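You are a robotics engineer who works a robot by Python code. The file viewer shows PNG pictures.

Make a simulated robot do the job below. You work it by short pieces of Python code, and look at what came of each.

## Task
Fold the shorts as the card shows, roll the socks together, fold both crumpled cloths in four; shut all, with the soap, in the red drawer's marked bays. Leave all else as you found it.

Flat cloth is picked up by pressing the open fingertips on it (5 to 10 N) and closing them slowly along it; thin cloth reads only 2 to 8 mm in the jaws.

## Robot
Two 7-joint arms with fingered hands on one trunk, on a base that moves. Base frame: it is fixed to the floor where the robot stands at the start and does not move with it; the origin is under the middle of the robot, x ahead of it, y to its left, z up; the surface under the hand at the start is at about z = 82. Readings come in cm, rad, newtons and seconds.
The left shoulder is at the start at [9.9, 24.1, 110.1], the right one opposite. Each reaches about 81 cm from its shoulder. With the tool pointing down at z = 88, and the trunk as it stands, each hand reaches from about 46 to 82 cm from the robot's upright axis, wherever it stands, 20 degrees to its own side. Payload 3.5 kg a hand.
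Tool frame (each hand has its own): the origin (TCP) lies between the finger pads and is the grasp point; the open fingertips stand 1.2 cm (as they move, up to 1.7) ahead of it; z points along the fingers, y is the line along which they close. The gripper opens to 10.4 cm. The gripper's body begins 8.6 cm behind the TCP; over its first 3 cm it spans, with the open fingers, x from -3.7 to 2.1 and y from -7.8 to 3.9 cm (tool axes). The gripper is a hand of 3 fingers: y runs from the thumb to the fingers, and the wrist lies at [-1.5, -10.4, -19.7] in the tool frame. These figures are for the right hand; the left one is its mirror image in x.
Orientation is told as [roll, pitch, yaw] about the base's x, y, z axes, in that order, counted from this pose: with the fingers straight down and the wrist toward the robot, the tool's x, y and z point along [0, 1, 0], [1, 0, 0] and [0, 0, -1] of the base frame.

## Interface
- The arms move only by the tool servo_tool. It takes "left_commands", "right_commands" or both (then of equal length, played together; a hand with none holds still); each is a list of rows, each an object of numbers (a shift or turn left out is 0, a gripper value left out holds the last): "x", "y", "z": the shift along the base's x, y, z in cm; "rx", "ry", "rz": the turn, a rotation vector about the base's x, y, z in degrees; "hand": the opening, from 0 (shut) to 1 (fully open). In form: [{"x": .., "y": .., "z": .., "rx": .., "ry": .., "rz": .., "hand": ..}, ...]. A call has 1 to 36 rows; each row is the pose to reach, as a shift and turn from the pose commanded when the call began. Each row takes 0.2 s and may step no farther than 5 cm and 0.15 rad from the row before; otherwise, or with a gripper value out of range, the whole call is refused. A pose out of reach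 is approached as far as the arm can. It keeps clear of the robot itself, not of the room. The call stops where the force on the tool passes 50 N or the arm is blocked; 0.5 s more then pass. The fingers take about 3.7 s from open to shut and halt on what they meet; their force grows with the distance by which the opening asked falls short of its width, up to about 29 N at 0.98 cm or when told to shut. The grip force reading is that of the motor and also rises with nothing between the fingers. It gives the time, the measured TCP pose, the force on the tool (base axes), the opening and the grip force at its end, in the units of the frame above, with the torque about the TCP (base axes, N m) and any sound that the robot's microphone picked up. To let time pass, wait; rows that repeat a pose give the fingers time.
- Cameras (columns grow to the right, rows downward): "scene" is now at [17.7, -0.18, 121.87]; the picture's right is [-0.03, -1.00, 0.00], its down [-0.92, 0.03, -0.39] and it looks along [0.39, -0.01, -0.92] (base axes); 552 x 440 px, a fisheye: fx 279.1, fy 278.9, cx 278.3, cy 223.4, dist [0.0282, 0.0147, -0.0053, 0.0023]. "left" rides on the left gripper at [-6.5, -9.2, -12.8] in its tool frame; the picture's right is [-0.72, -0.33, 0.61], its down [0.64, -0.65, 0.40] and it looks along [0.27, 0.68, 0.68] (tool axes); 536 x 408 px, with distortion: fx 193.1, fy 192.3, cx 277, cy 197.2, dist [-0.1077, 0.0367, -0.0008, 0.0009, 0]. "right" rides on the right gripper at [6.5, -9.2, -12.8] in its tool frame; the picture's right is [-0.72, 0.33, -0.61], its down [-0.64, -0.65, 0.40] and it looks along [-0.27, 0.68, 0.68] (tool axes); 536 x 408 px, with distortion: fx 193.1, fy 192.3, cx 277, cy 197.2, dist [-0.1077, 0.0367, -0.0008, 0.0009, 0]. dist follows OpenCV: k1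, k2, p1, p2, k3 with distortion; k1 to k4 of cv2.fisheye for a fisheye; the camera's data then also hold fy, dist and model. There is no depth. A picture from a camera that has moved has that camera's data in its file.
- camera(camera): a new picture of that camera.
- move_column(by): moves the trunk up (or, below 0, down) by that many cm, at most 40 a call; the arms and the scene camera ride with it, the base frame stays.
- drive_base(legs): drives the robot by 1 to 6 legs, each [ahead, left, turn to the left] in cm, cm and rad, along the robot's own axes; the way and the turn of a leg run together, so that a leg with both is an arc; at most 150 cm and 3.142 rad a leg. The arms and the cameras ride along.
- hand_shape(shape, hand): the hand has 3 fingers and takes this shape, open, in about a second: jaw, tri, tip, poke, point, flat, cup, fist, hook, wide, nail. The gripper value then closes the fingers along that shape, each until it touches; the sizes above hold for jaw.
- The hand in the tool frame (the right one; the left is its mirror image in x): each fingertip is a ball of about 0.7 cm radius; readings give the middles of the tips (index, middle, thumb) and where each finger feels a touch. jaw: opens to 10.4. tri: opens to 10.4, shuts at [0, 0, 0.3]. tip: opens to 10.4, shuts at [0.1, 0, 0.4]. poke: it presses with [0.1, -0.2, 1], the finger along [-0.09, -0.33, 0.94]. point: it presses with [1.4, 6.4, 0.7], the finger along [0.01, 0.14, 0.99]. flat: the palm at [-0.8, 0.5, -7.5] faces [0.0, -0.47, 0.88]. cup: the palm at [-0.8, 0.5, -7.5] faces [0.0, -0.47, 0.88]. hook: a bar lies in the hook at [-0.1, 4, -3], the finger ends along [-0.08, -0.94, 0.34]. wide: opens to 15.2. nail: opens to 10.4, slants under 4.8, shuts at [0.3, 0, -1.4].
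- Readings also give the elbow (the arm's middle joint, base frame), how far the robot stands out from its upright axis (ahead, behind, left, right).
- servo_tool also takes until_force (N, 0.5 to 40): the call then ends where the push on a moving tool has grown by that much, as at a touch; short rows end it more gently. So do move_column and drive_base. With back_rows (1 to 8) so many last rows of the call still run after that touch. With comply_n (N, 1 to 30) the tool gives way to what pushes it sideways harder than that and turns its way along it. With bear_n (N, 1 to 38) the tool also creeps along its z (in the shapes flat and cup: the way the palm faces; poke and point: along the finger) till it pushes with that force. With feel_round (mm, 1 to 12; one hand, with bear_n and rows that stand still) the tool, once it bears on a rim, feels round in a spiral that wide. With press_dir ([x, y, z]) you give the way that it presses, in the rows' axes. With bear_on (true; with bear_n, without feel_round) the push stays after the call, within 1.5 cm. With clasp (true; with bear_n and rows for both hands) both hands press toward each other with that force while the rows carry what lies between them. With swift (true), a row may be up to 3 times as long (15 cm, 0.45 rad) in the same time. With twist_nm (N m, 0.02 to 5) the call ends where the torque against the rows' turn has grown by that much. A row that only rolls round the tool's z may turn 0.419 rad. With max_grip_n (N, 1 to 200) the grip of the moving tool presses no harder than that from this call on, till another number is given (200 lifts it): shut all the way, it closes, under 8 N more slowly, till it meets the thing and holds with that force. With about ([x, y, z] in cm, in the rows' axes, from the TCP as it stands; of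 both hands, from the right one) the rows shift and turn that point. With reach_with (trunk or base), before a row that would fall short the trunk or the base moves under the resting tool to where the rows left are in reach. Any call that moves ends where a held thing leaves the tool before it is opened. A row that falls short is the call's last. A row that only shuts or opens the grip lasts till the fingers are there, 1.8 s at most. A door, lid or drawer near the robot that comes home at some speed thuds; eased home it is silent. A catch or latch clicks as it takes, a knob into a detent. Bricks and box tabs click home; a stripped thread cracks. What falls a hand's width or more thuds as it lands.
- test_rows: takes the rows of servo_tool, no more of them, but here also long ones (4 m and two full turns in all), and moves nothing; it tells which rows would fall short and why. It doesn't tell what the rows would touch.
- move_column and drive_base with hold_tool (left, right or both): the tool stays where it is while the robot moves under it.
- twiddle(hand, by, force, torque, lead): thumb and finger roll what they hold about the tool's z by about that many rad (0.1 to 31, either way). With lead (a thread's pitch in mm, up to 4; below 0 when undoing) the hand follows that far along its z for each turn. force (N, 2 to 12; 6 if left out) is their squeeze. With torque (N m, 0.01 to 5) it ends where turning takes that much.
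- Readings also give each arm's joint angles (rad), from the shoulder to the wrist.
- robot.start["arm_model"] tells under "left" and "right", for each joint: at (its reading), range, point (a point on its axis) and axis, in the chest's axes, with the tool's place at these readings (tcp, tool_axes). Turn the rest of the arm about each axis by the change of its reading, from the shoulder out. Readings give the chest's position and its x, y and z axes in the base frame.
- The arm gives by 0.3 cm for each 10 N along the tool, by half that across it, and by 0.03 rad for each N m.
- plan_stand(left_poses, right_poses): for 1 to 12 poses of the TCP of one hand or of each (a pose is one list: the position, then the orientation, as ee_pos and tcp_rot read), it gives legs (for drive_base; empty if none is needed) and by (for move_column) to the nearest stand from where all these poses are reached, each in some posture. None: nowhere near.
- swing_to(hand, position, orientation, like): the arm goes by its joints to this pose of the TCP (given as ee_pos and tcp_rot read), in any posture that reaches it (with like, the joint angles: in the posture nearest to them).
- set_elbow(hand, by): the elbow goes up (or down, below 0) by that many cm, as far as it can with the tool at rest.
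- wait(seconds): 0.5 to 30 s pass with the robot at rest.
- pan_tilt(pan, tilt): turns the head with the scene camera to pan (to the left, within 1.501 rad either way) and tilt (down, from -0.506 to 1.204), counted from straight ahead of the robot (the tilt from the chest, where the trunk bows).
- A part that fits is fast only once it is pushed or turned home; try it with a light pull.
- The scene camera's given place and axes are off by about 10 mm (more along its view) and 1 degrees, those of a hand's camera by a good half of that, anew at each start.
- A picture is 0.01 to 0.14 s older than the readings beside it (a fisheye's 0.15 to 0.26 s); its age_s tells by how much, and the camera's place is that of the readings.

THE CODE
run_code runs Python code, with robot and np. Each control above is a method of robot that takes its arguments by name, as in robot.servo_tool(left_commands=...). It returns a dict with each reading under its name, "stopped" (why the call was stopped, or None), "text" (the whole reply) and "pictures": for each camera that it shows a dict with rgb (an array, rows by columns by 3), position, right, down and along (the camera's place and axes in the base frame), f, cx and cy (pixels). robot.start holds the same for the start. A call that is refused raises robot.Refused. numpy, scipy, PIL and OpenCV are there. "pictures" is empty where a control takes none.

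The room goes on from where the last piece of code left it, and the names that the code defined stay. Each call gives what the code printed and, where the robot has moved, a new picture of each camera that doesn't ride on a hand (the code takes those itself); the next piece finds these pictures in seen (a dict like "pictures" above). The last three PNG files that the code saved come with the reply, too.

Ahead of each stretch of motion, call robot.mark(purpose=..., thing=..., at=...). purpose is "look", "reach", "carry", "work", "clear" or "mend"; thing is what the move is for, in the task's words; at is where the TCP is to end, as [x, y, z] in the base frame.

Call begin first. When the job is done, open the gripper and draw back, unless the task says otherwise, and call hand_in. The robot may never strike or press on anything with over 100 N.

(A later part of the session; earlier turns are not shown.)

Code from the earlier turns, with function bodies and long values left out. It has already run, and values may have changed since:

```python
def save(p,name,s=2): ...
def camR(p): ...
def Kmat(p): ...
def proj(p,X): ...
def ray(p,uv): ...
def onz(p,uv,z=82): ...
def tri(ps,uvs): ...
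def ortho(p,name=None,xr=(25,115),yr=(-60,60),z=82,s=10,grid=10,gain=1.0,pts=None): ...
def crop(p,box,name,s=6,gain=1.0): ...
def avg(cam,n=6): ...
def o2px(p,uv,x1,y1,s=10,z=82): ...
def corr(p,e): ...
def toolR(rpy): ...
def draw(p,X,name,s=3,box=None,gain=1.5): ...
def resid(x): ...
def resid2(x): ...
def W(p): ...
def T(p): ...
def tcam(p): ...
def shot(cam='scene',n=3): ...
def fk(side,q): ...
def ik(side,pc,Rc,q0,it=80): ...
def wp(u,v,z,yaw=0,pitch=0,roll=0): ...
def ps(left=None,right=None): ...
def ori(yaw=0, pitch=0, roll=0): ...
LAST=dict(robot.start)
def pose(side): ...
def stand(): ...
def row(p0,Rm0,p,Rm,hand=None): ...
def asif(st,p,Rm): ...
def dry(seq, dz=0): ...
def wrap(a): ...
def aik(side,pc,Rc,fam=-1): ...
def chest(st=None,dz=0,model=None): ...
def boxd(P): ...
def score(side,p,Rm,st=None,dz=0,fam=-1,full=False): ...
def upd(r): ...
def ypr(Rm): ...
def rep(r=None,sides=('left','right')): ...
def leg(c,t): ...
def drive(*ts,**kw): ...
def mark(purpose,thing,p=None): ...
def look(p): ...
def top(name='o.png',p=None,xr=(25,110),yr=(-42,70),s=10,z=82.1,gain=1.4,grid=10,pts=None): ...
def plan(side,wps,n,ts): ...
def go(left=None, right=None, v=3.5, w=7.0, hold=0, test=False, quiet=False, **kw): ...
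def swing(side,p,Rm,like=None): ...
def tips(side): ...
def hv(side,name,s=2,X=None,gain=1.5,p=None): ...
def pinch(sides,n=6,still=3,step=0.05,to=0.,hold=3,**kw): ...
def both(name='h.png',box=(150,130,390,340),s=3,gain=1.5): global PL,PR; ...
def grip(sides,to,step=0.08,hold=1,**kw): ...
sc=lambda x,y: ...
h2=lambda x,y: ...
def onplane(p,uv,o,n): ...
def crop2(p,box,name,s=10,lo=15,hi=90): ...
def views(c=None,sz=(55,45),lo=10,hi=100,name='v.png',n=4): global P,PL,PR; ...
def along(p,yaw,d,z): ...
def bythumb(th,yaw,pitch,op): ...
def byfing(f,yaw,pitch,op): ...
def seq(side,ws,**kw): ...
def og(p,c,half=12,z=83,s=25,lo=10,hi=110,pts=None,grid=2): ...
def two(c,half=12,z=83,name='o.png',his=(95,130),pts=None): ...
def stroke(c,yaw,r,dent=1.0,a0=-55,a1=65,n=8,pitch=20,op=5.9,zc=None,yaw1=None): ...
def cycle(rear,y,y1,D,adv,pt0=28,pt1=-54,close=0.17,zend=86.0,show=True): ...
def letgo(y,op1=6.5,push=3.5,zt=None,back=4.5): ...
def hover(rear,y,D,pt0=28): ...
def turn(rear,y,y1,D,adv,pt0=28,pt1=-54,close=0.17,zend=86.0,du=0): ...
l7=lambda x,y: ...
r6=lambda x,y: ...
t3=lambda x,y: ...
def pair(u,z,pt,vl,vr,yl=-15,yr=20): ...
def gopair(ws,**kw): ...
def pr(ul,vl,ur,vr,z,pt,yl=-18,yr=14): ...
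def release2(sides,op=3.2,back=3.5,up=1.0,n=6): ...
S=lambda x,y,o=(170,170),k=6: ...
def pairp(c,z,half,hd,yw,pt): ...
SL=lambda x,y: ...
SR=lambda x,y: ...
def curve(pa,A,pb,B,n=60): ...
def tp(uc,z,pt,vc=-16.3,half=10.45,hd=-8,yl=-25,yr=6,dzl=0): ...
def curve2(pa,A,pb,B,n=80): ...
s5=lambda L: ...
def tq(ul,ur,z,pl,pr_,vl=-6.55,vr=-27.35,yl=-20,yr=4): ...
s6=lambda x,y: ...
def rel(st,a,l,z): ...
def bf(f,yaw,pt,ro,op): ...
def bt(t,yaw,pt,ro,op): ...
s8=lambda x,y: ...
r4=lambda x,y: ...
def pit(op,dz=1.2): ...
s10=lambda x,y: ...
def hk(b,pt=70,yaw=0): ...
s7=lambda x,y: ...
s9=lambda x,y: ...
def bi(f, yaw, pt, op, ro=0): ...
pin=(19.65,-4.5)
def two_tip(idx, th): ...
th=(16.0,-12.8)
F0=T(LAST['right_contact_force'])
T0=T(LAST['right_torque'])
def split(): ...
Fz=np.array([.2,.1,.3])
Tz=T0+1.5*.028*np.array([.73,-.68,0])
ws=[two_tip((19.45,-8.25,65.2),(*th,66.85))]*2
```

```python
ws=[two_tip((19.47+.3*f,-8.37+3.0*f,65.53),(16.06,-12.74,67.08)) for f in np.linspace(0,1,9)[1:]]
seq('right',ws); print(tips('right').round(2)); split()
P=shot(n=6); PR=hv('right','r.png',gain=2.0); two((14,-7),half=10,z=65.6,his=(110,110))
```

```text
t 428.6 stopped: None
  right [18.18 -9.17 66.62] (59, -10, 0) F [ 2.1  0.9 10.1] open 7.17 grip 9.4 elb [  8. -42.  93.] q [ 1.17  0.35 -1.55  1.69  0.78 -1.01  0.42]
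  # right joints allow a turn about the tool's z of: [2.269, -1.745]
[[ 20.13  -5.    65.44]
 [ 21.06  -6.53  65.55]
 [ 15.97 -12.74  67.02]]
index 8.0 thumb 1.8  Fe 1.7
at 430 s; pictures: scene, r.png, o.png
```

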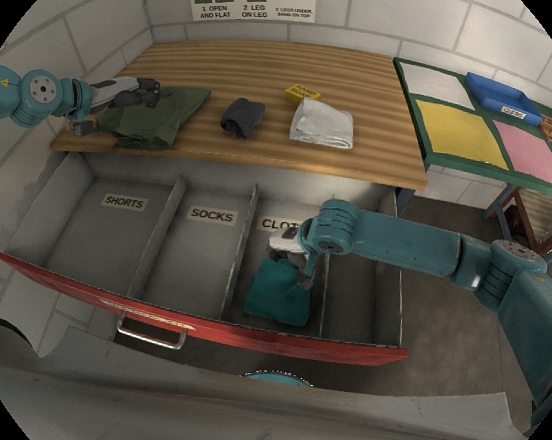

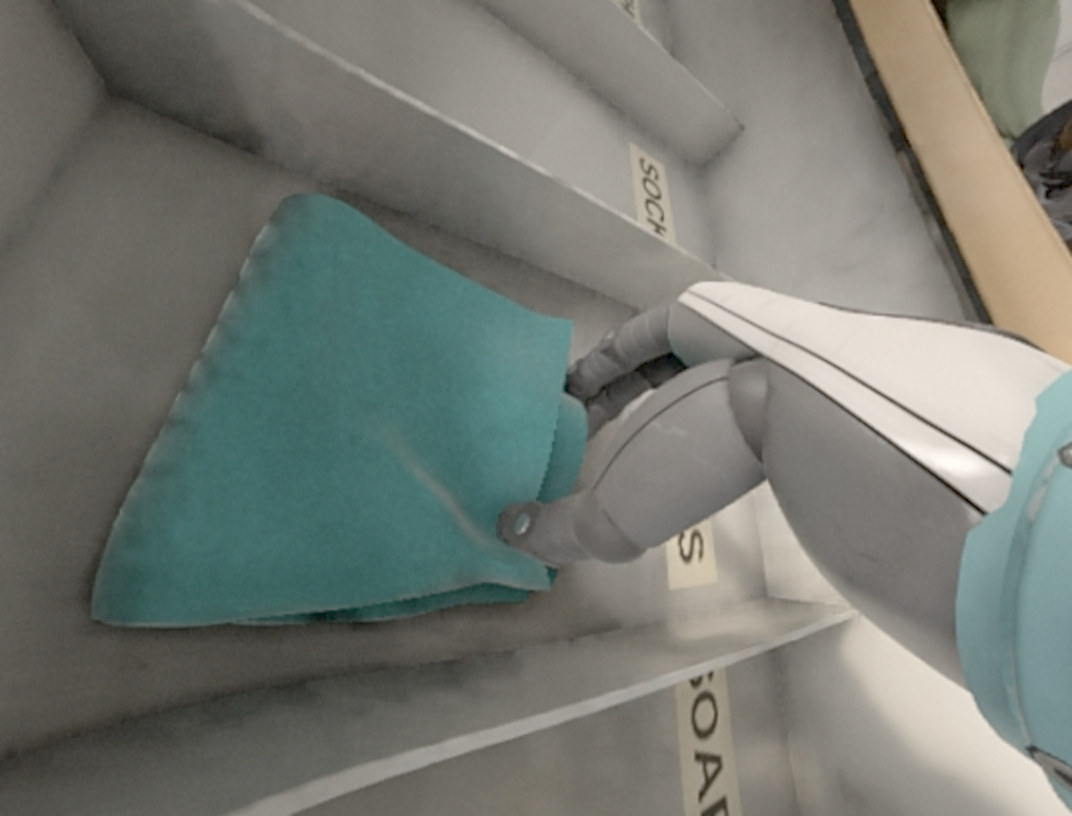

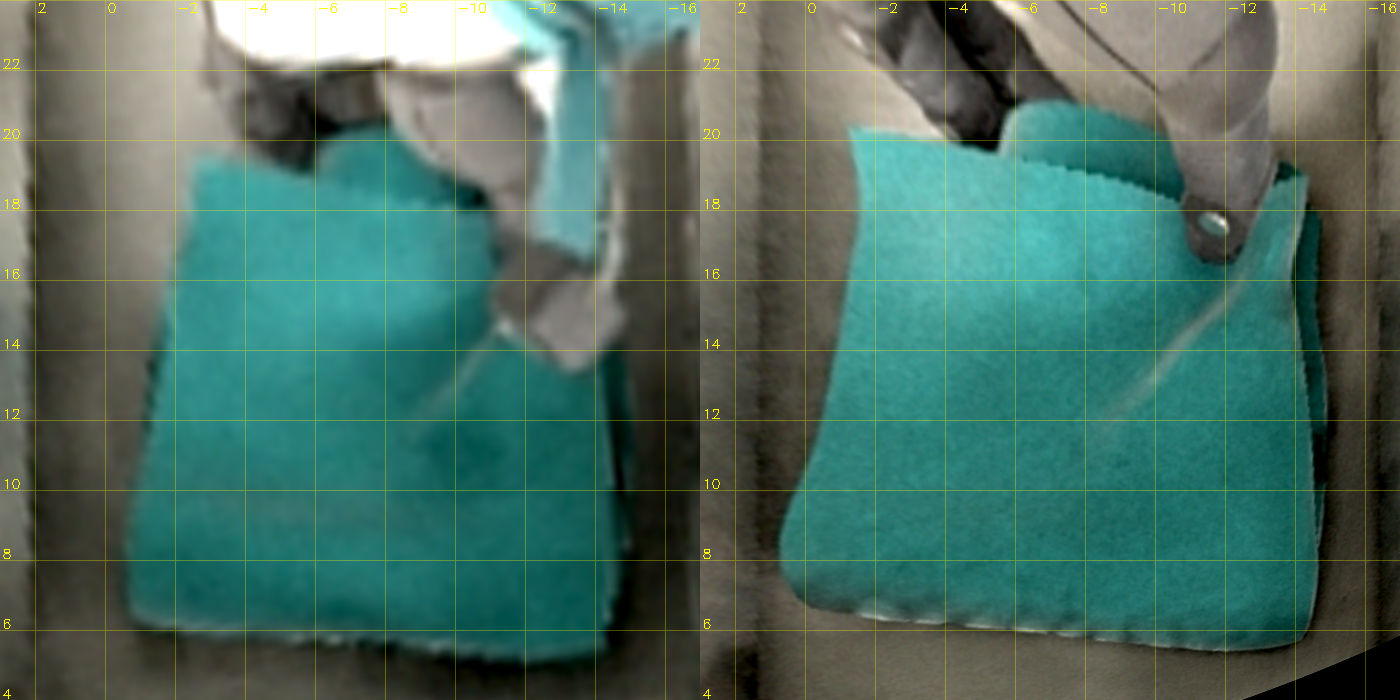

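```python
p0,Rm0=pose('right')
mark('clear','teal cloth',p0+[3,-1,7])
go(right=[(p0+[.3,.2,.7],Rm0,0.69),(p0+[1.5,.3,2.5],Rm0,0.66),(p0+[3.5,-1.5,7],ori(62,-5),0.55)],v=1.5)
P=shot(n=8); PR=hv('right','r.png',gain=2.0); two((14,-7),half=10,z=65.6,his=(110,110))
```

```text
t 431.2 stopped: None
  right [ 21.57 -10.79  73.11] (62, -6, 0) F [0.1 0.1 0.2] open 5.76 grip 0.1 elb [ 10. -45.  96.] q [ 1.28  0.44 -1.46  1.77  0.94 -1.02  0.28]
  # right joints allow a turn about the tool's z of: [2.967, -1.92]
at 431 s; pictures: scene, r.png, o.png
```

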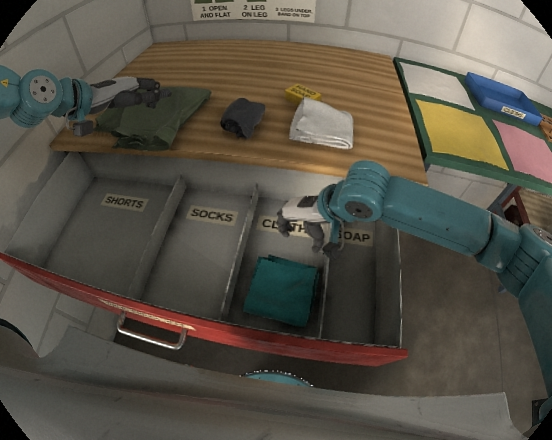

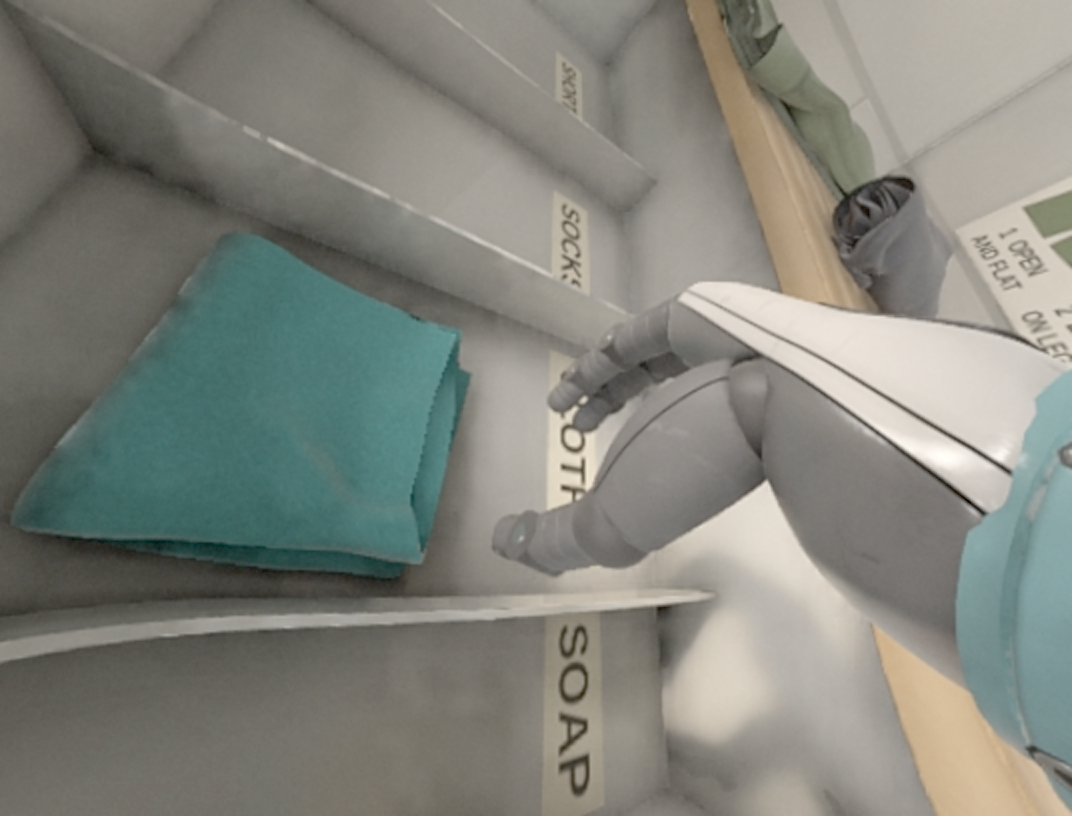

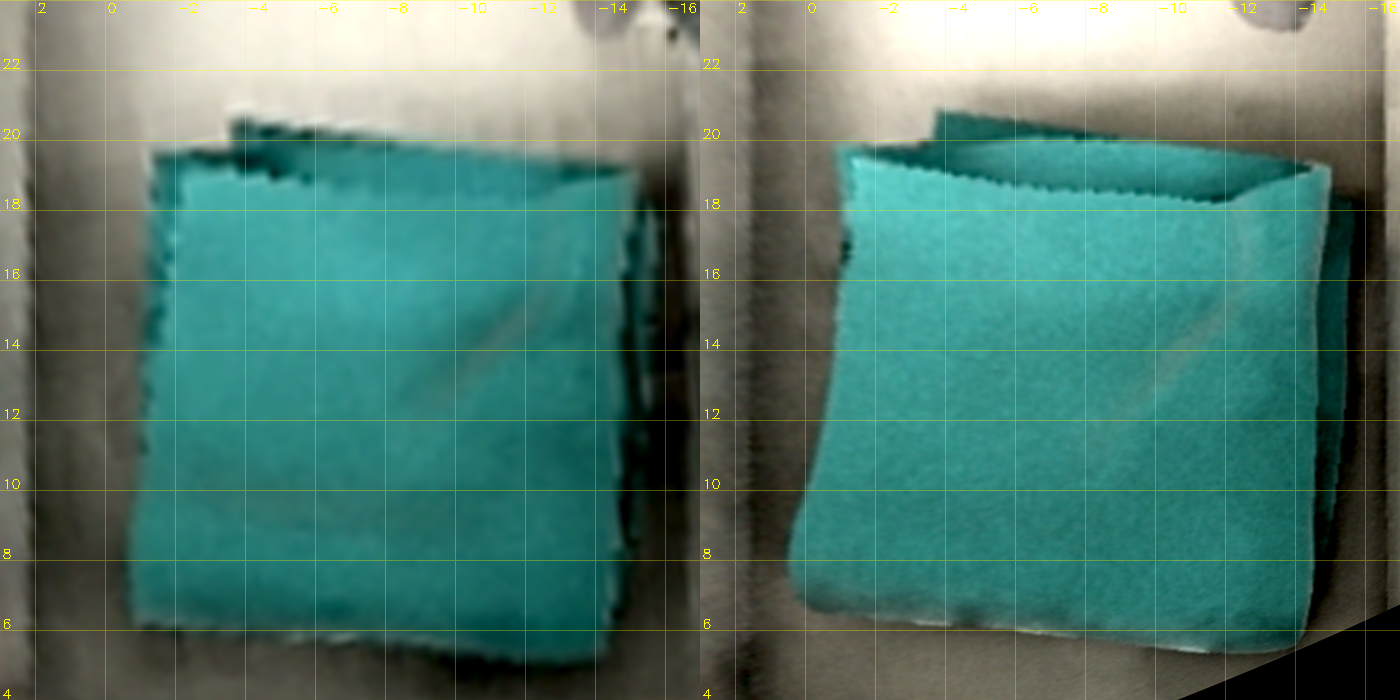

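```python
w0=bf((45.8,-11.2,86.8),0,9,0,4.5)
mark('reach','white cloth',w0[0]-[0,0,2.3])
Rw=[((23,-12,82),ori(45,0),0.46),((30,-12,89.5),ori(20,6),0.44),((39,-11.2,89),ori(3,9),0.433),w0]
if go(right=Rw,test=True): go(right=Rw,v=3,w=8)
print(tips('right').round(1))
P=shot(n=5); PR=hv('right','r.png',gain=1.3); two((46,-12),half=13,z=83,his=(200,200))
```

```text
11 rows: every row is in reach
t 434.3 stopped: None
  right [ 42.82 -10.98  86.65] (0, 9, 0) F [-0.6 -0.7  1. ] open 4.6 grip 0.2 elb [ 14. -36. 102.] q [ 1.5   0.12 -1.28  1.25  0.5  -1.32  1.12]
  # right joints allow a turn about the tool's z of: [0.873, -1.396]
[[ 45.9 -10.4  86.7]
 [ 45.9 -12.1  86.8]
 [ 39.8 -11.   85.9]]
at 434 s; pictures: scene, r.png, o.png
```

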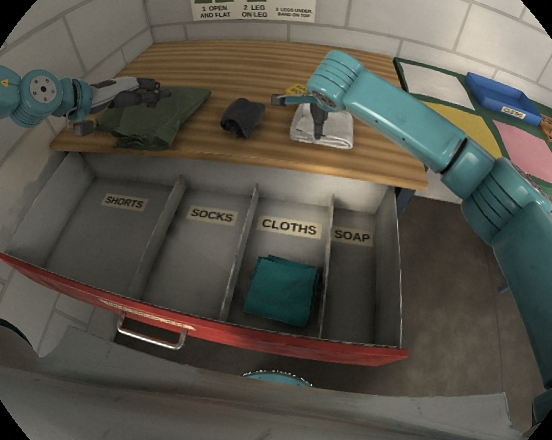

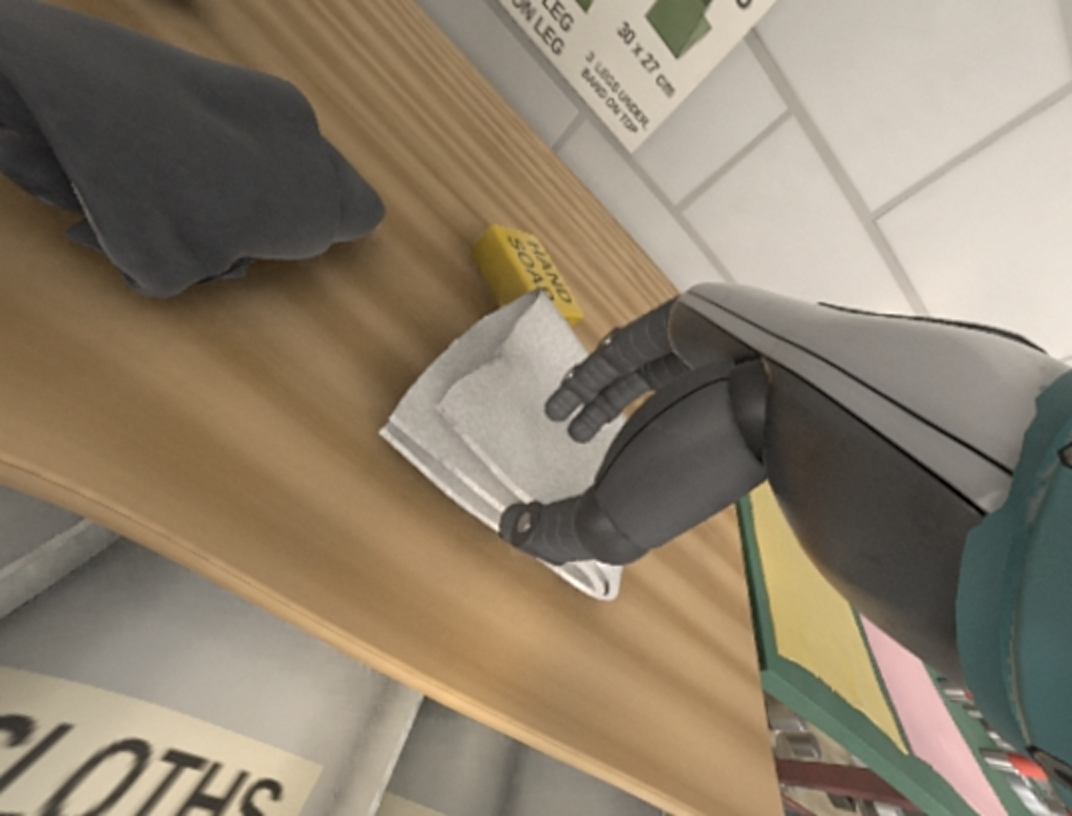

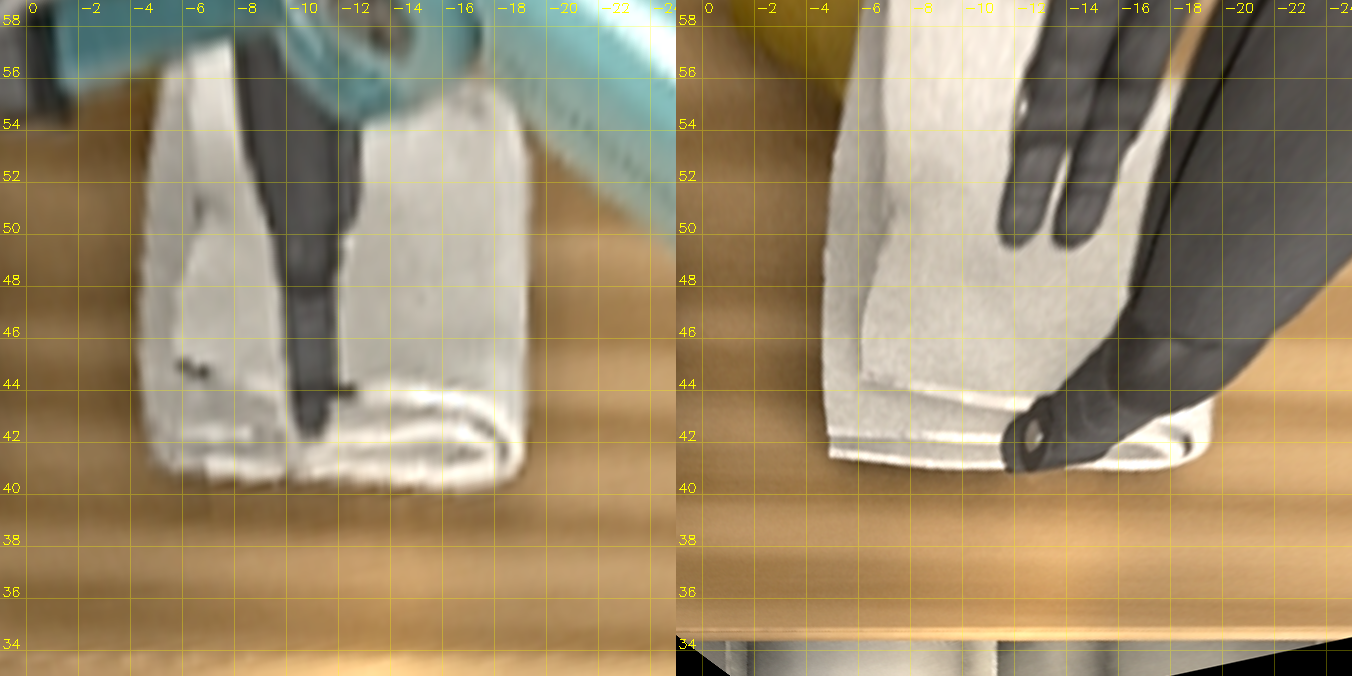

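```python
mark('work','white cloth',(33.5,-11.3,82.5))
r=go(right=[bf((46.1,-11.6,84.1),0,7,0,4.5)],v=0.6,until_force=3); t_=tips('right'); print(t_.round(2))
zf=t_[:2,2].mean()
ws=[bf((u_,-11.6,zf),0,pt,0,4.5) for u_,pt in [(45.2,7),(44,7),(42.6,7),(41.2,8),(39.8,10),(38.6,15),(37.6,21),(36.8,27),(36.2,33),(35.9,38)]]
print([w[0].round(1) for w in ws[-5:]], [(w[0]+w[1]@[0,-3,.3]).round(1) for w in ws[-6:]])
if zf<85.2 and go(right=[ws[4],ws[-1]],test=True):
    seq('right',ws); print(tips('right').round(2))
P=shot(n=5); PR=hv('right','r.png',gain=1.3); crop2(P,(270,90,390,200),'s.png',8,10,220)
```

```text
t 435.7 stopped: None
  right [ 43.03 -11.26  84.22] (0, 7, 0) F [ 0.3 -0.   1.8] open 4.6 grip 0.0 elb [ 13. -35. 101.] q [ 1.47  0.1  -1.28  1.19  0.5  -1.28  1.09]
  # right joints allow a turn about the tool's z of: [0.873, -1.396]
[[ 46.08 -10.64  84.18]
 [ 46.1  -12.34  84.24]
 [ 39.98 -11.28  83.52]]
[array([ 35.6, -11.4,  83.8]), array([ 34.7, -11.4,  83.5]), array([ 34. , -11.4,  83.2]), array([ 33.5, -11.4,  82.9]), array([ 33.3, -11.4,  82.7])] [array([ 33.9, -11.4,  83.2]), array([ 32.8, -11.4,  82.7]), array([ 32. , -11.4,  82.1]), array([ 31.5, -11.4,  81.5]), array([ 31.2, -11.4,  81. ]), array([ 31.2, -11.4,  80.6])]
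6 rows: every row is in reach
t 438.2 stopped: None
  right [ 33.36 -11.41  82.62] (0, 38, 0) F [-0.5 -0.6  2.3] open 4.55 grip 0.0 elb [ 10. -41.  95.] q [ 1.26  0.29 -1.6   1.81 -0.28 -1.54  1.62]
  # right joints allow a turn about the tool's z of: [1.745, -1.92]
[[ 36.   -10.82  84.14]
 [ 35.91 -12.61  84.18]
 [ 31.09 -11.41  80.46]]
at 438 s; pictures: scene, r.png, s.png
```

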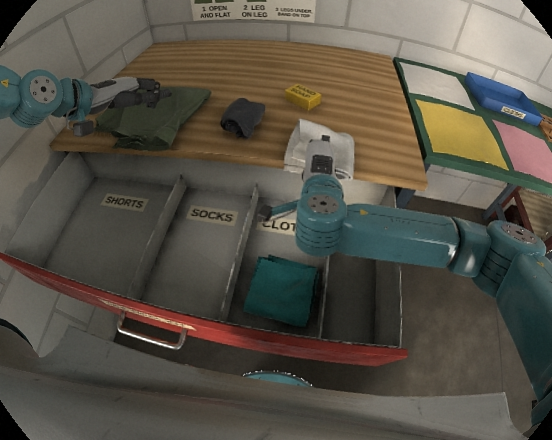

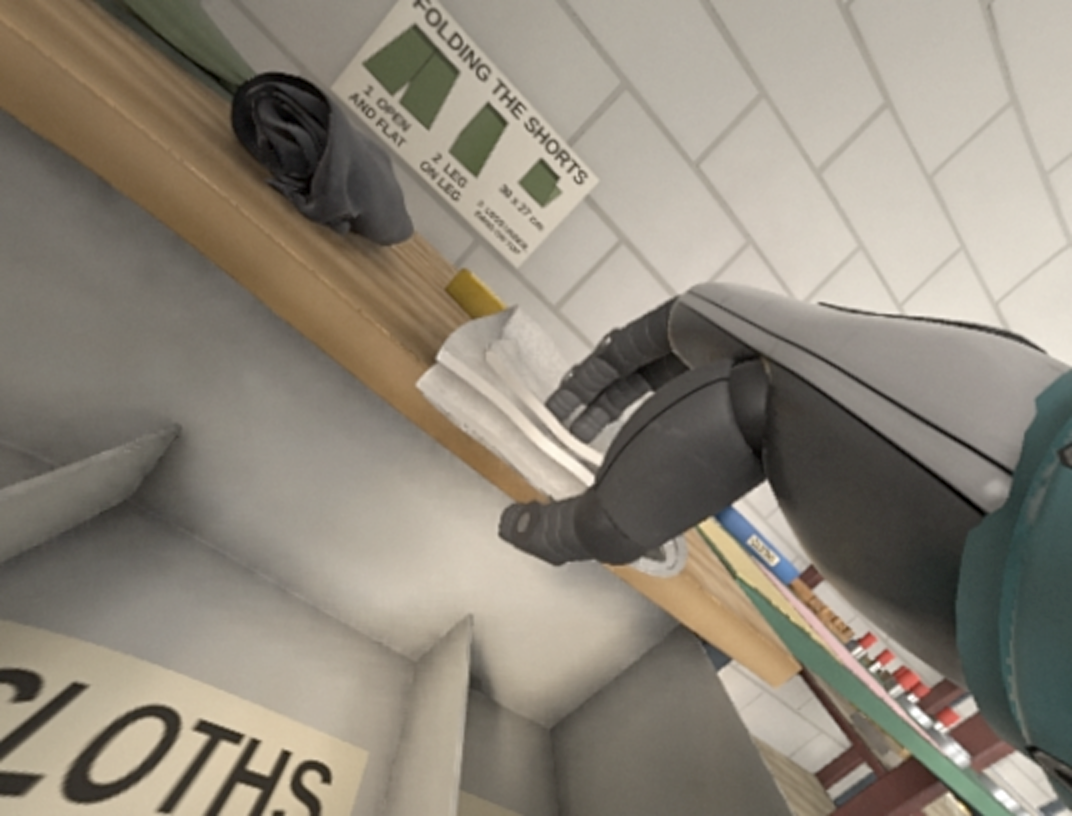

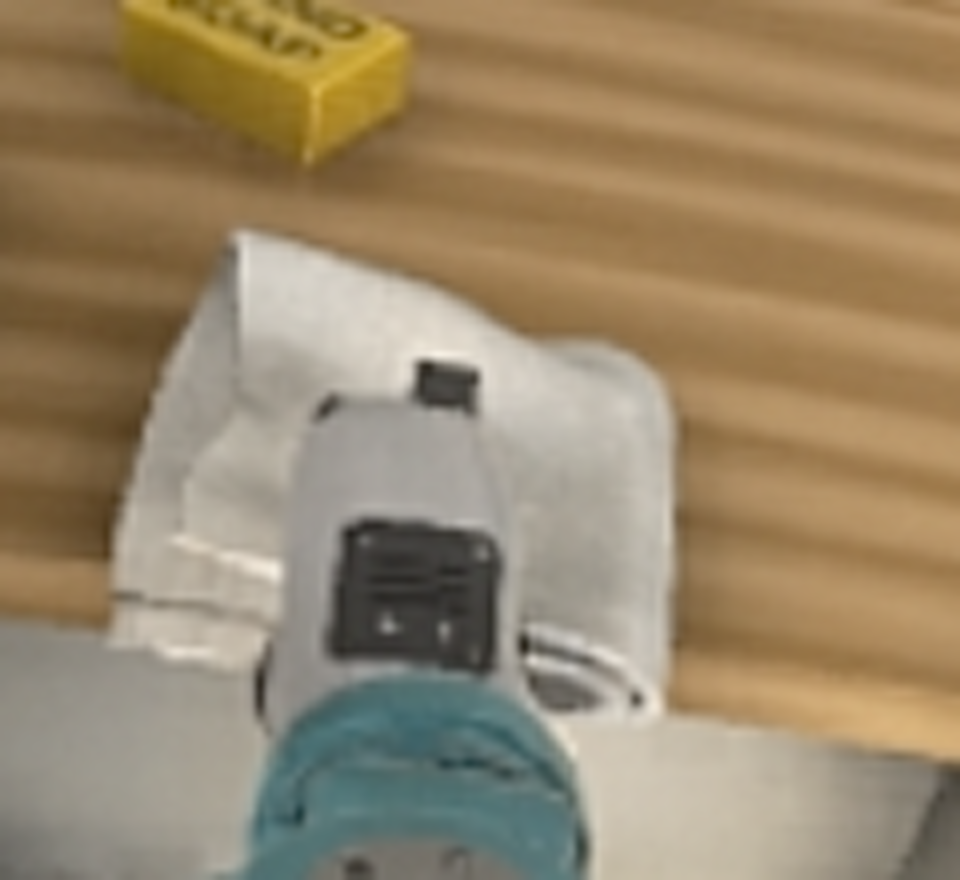

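```python
ws=[bf((35.8,-11.65,84.2),0,pt,0,op) for pt,op in [(39,4.0),(40,3.5),(41,3.0),(42,2.5),(43,2.1),(43,1.9)]]
ws+=[(ws[-1][0],ws[-1][1],h) for h in (.12,.06,0,0)]
mark('reach','white cloth',ws[-1][0])
seq('right',ws,max_grip_n=8); print(tips('right').round(2))
PR=hv('right','r.png',gain=1.3)
if LAST['right_opening']>1.0:
    mark('carry','white cloth',(24,-7,85))
    Rw=[((34,-11.3,85.5),ori(0,45),0),((29,-9.5,87.5),ori(0,45),0),((23.5,-7,87),ori(0,43),0)]
    if go(right=Rw,test=True): go(right=Rw,v=2,w=5)
    P=shot(n=5); PR=hv('right','r2.png',gain=1.3); PL=hv('left','l.png')
```

```text
t 440.8 stopped: None
  right [ 34.36 -11.34  83.36] (0, 43, 0) F [-0.6 -0.1  2.4] open 1.87 grip 7.8 elb [ 10. -40.  94.] q [ 1.25  0.28 -1.62  1.78 -0.38 -1.52  1.65]
  # left_mean force: [0.65, 0.45, -1.0] | right_mean force: [-0.81, -0.21, 2.08] | right joints allow a turn about the tool's z of: [1.92, -1.92]
[[ 35.67 -10.87  84.03]
 [ 35.71 -12.44  84.23]
 [ 33.57 -11.36  82.29]]
4 rows: every row is in reach
t 442.6 stopped: None
  right [23.5  -7.06 86.89] (0, 43, -1) F [-0.9 -1.3  0.1] open 1.54 grip 7.9 elb [  8. -36.  91.] q [ 1.12  0.12 -1.6   2.02 -0.54 -1.88  1.43]
  # right joints allow a turn about the tool's z of: [0.873, -5.236]
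at 445 s; pictures: scene, r.png, r2.png, l.png
```

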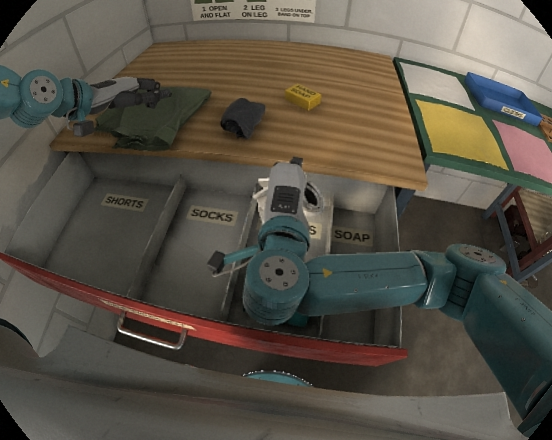

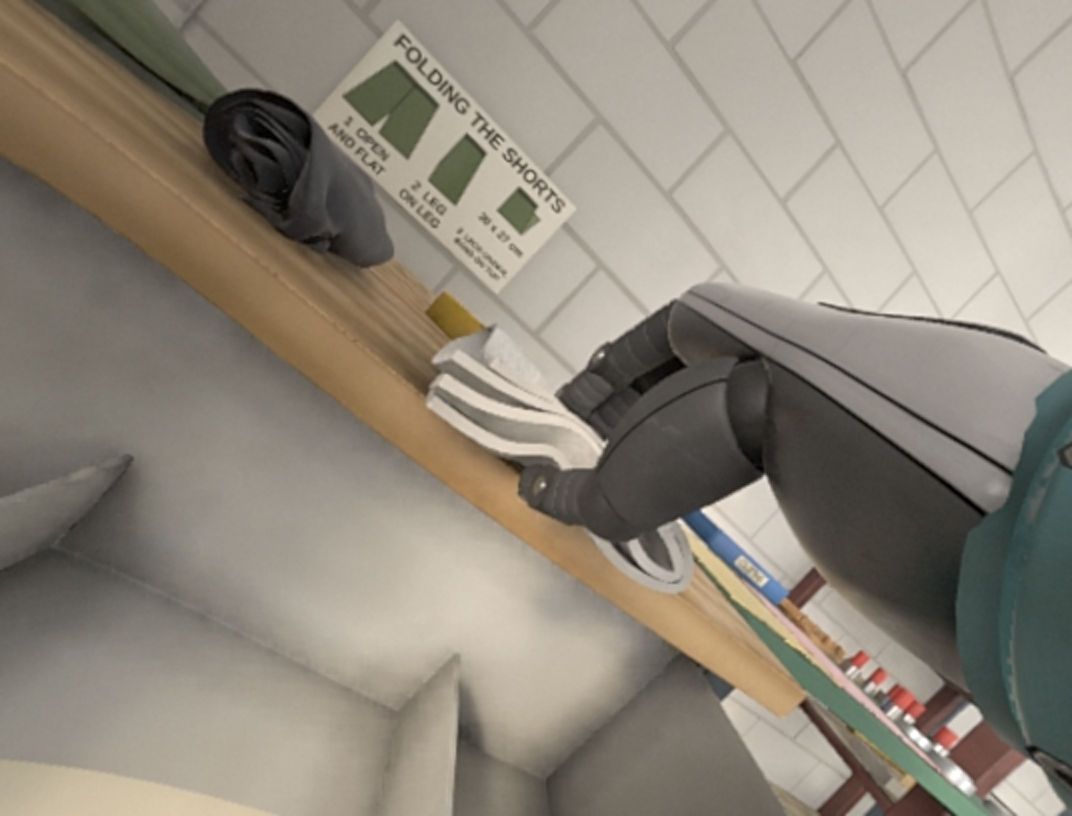

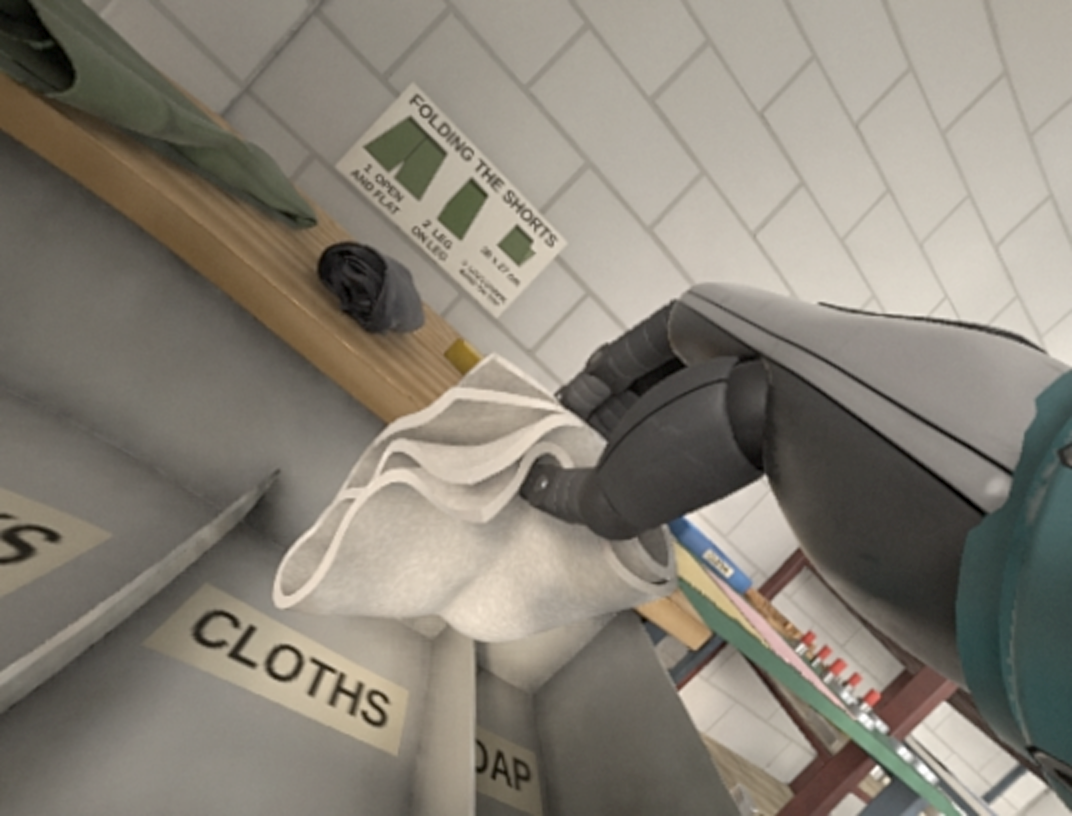

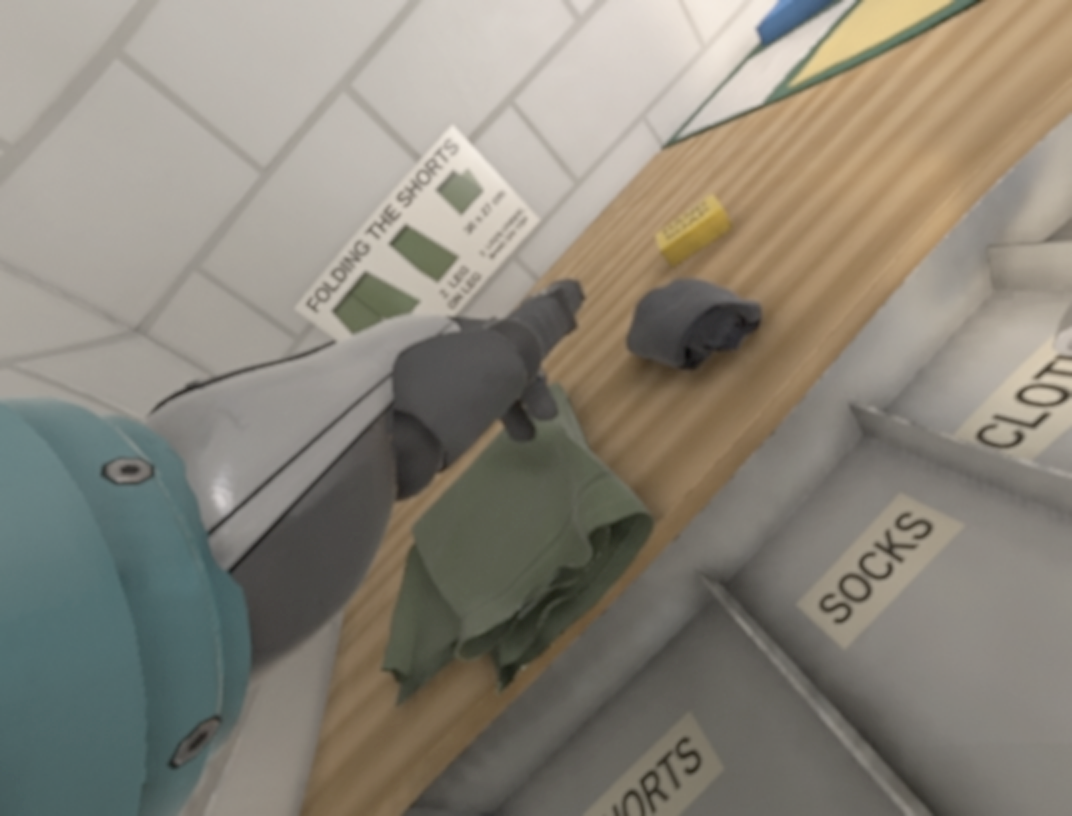

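```python
crop2(P,(240,150,340,260),'s.png',8,10,230)
print('bottom far-left',tri([PL,PR],[h2(1062,343),h2(280,603)]))
for uv in [(280,603),(430,637),(490,640),(495,355),(485,520),(680,585)]:
    print(uv,[onplane(PR,h2(*uv),np.array([0,v_,0.]),np.array([0,1.,0])).round(1) for v_ in (0,-7,-14)])
```

```text
bottom far-left (array([27.43730665, -3.66791202, 72.33246444]), [1.4028736316606876, 1.4028736316606962])
(280, 603) [array([[ 0.5, -0. , 97.6]]), array([[63.5, -7. , 34.7]]), array([[126.5, -14. , -28.1]])]
(430, 637) [array([[ 6.8,  0. , 90.9]]), array([[20.2, -7. , 79.7]]), array([[ 33.6, -14. ,  68.4]])]
(490, 640) [array([[ 7.2,  0. , 90.5]]), array([[17.5, -7. , 82.8]]), array([[ 27.8, -14. ,  75.2]])]
(495, 355) [array([[-0.9,  0. , 90. ]]), array([[73. , -7. , 85.8]]), array([[147. , -14. ,  81.6]])]
(485, 520) [array([[ 6.2,  0. , 90.5]]), array([[24.3, -7. , 82.8]]), array([[ 42.5, -14. ,  75. ]])]
(680, 585) [array([[ 7.7,  0. , 89.7]]), array([[14.3, -7. , 88.2]]), array([[ 20.9, -14. ,  86.8]])]
at 445 s; pictures: s.png
```

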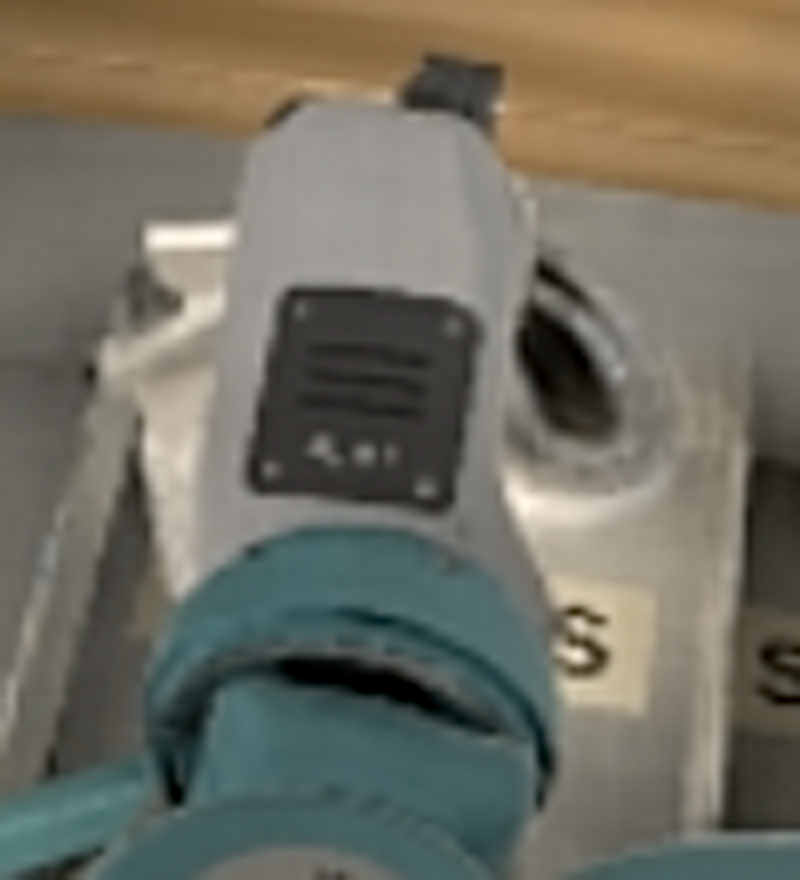

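```python
Rw=[((27.3,-5.3,82),ori(0,38),0),((29.3,-4.8,77.3),ori(0,33),0),((27.2,-5.8,74.4),ori(0,30),0),((23.7,-7,71.5),ori(0,26),0),((21.8,-7.3,69.8),ori(0,22),0)]
mark('carry','white cloth',(25,-7.3,67))
if go(right=Rw,test=True): go(right=Rw,v=1.4,w=4)
P=shot(n=6); PR=hv('right','r.png',gain=1.5); PL=shot('left'); crop2(P,(230,180,350,300),'s.png',7,10,200); crop2(PL,(420,100,536,260),'l.png',6,30,200)
```

```text
7 rows: every row is in reach
t 448.9 stopped: None
  right [21.8  -7.35 69.8 ] (0, 22, 0) F [ 0.6 -1.1  0.3] open 1.5 grip 8.5 elb [  3. -37.  86.] q [ 0.86  0.16 -1.53  1.74 -0.39 -1.57  1.54]
  # right joints allow a turn about the tool's z of: [1.047, -1.92]
at 449 s; pictures: scene, r.png, s.png, l.png
```

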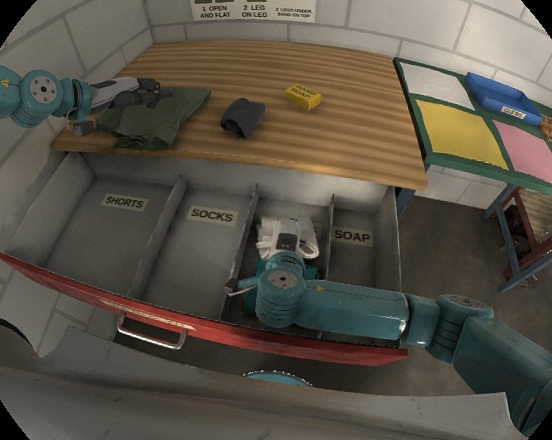

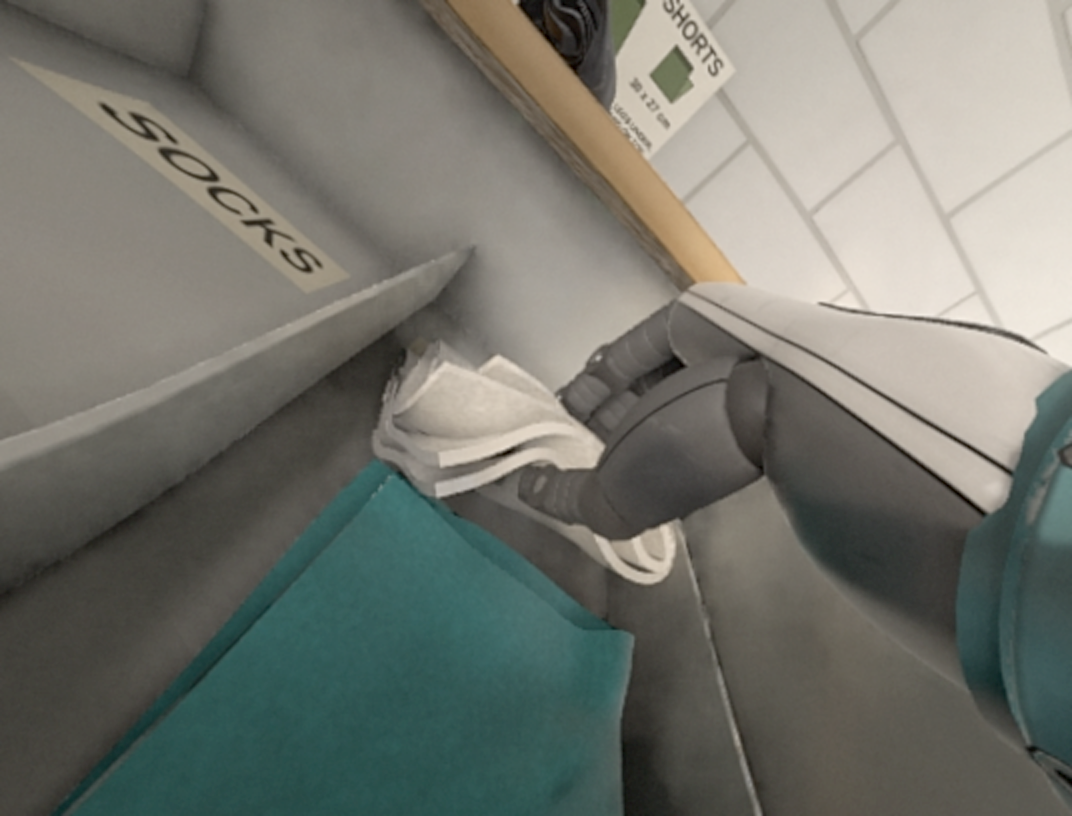

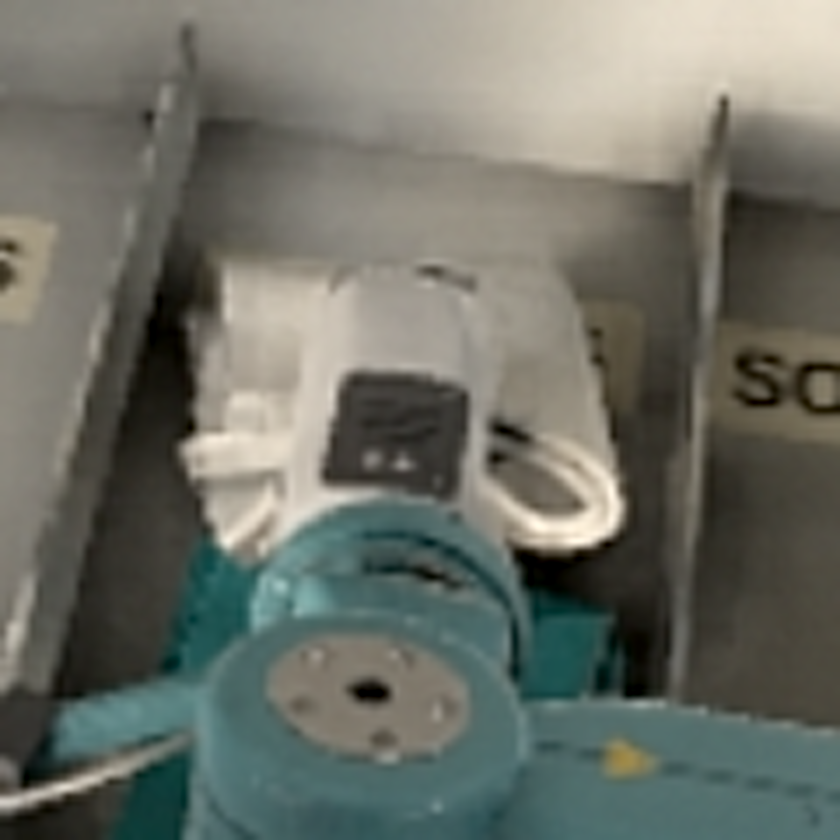

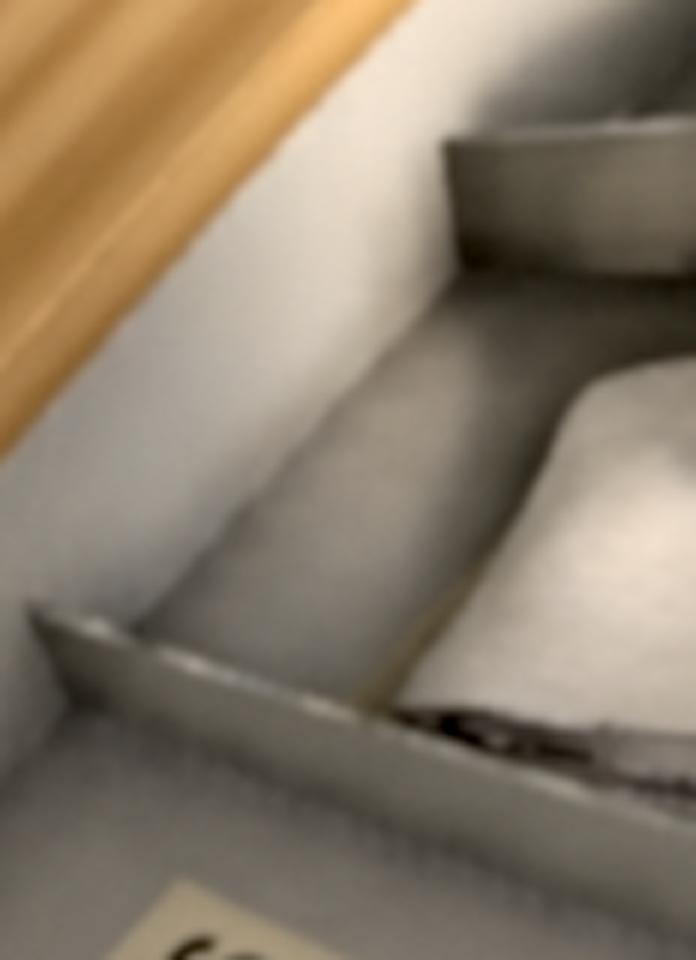

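```python
go(right=[((23.6,-7.3,68.3),ori(0,18),0),((25.7,-7.3,67.1),ori(0,11),0)],v=1.0,w=4,quiet=True)
fm=tips('right')[:2].mean(0); print(tips('right').round(1))
ws=[bf(fm+d,0,pt,0,op) for d,pt,op in [((0,0,-.1),8,2.1),((0,0,-.2),4,2.7),((0,0,-.2),0,3.2),((0,0,-.2),-4,3.7),((0,0,-.1),-8,4.2),((0,0,.6),-8,4.6),((-.3,0,2.5),-7,4.8),((-1,0,5.5),-4,5)]]
mark('clear','white cloth',ws[-1][0])
seq('right',ws)
go(right=[((23,-10,80),ori(15,0),0.55),((28,-17,90),ori(42,3),0.7)],v=3,w=8)
P=shot(n=8); PR=hv('right','r.png',gain=1.5); PL=shot('left'); crop2(P,(230,190,350,335),'s.png',7,10,200); two((22,-7),half=18,z=66,his=(200,200))
```

```text
[[26.8 -6.6 67.2]
 [26.9 -8.3 67.3]
 [24.5 -7.2 66.8]]
t 452.9 stopped: None
  right [22.68 -7.23 73.2 ] (0, -4, 0) F [-0.3 -0.7 -0.5] open 5.06 grip 0.2 elb [  7. -35.  89.] q [ 1.01  0.11 -1.27  1.7   0.24 -1.67  1.29]
  # right joints allow a turn about the tool's z of: [1.571, -2.618]
t 455.2 stopped: None
  right [ 27.99 -17.03  89.92] (42, 3, 0) F [ 0.  -0.5  0.3] open 7.37 grip 0.1 elb [  9. -49.  98.] q [ 1.3   0.56 -0.98  1.96  0.96 -1.36  0.44]
  # right joints allow a turn about the tool's z of: [2.618, -3.142]
at 455 s; pictures: scene, r.png, s.png, o.png
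```

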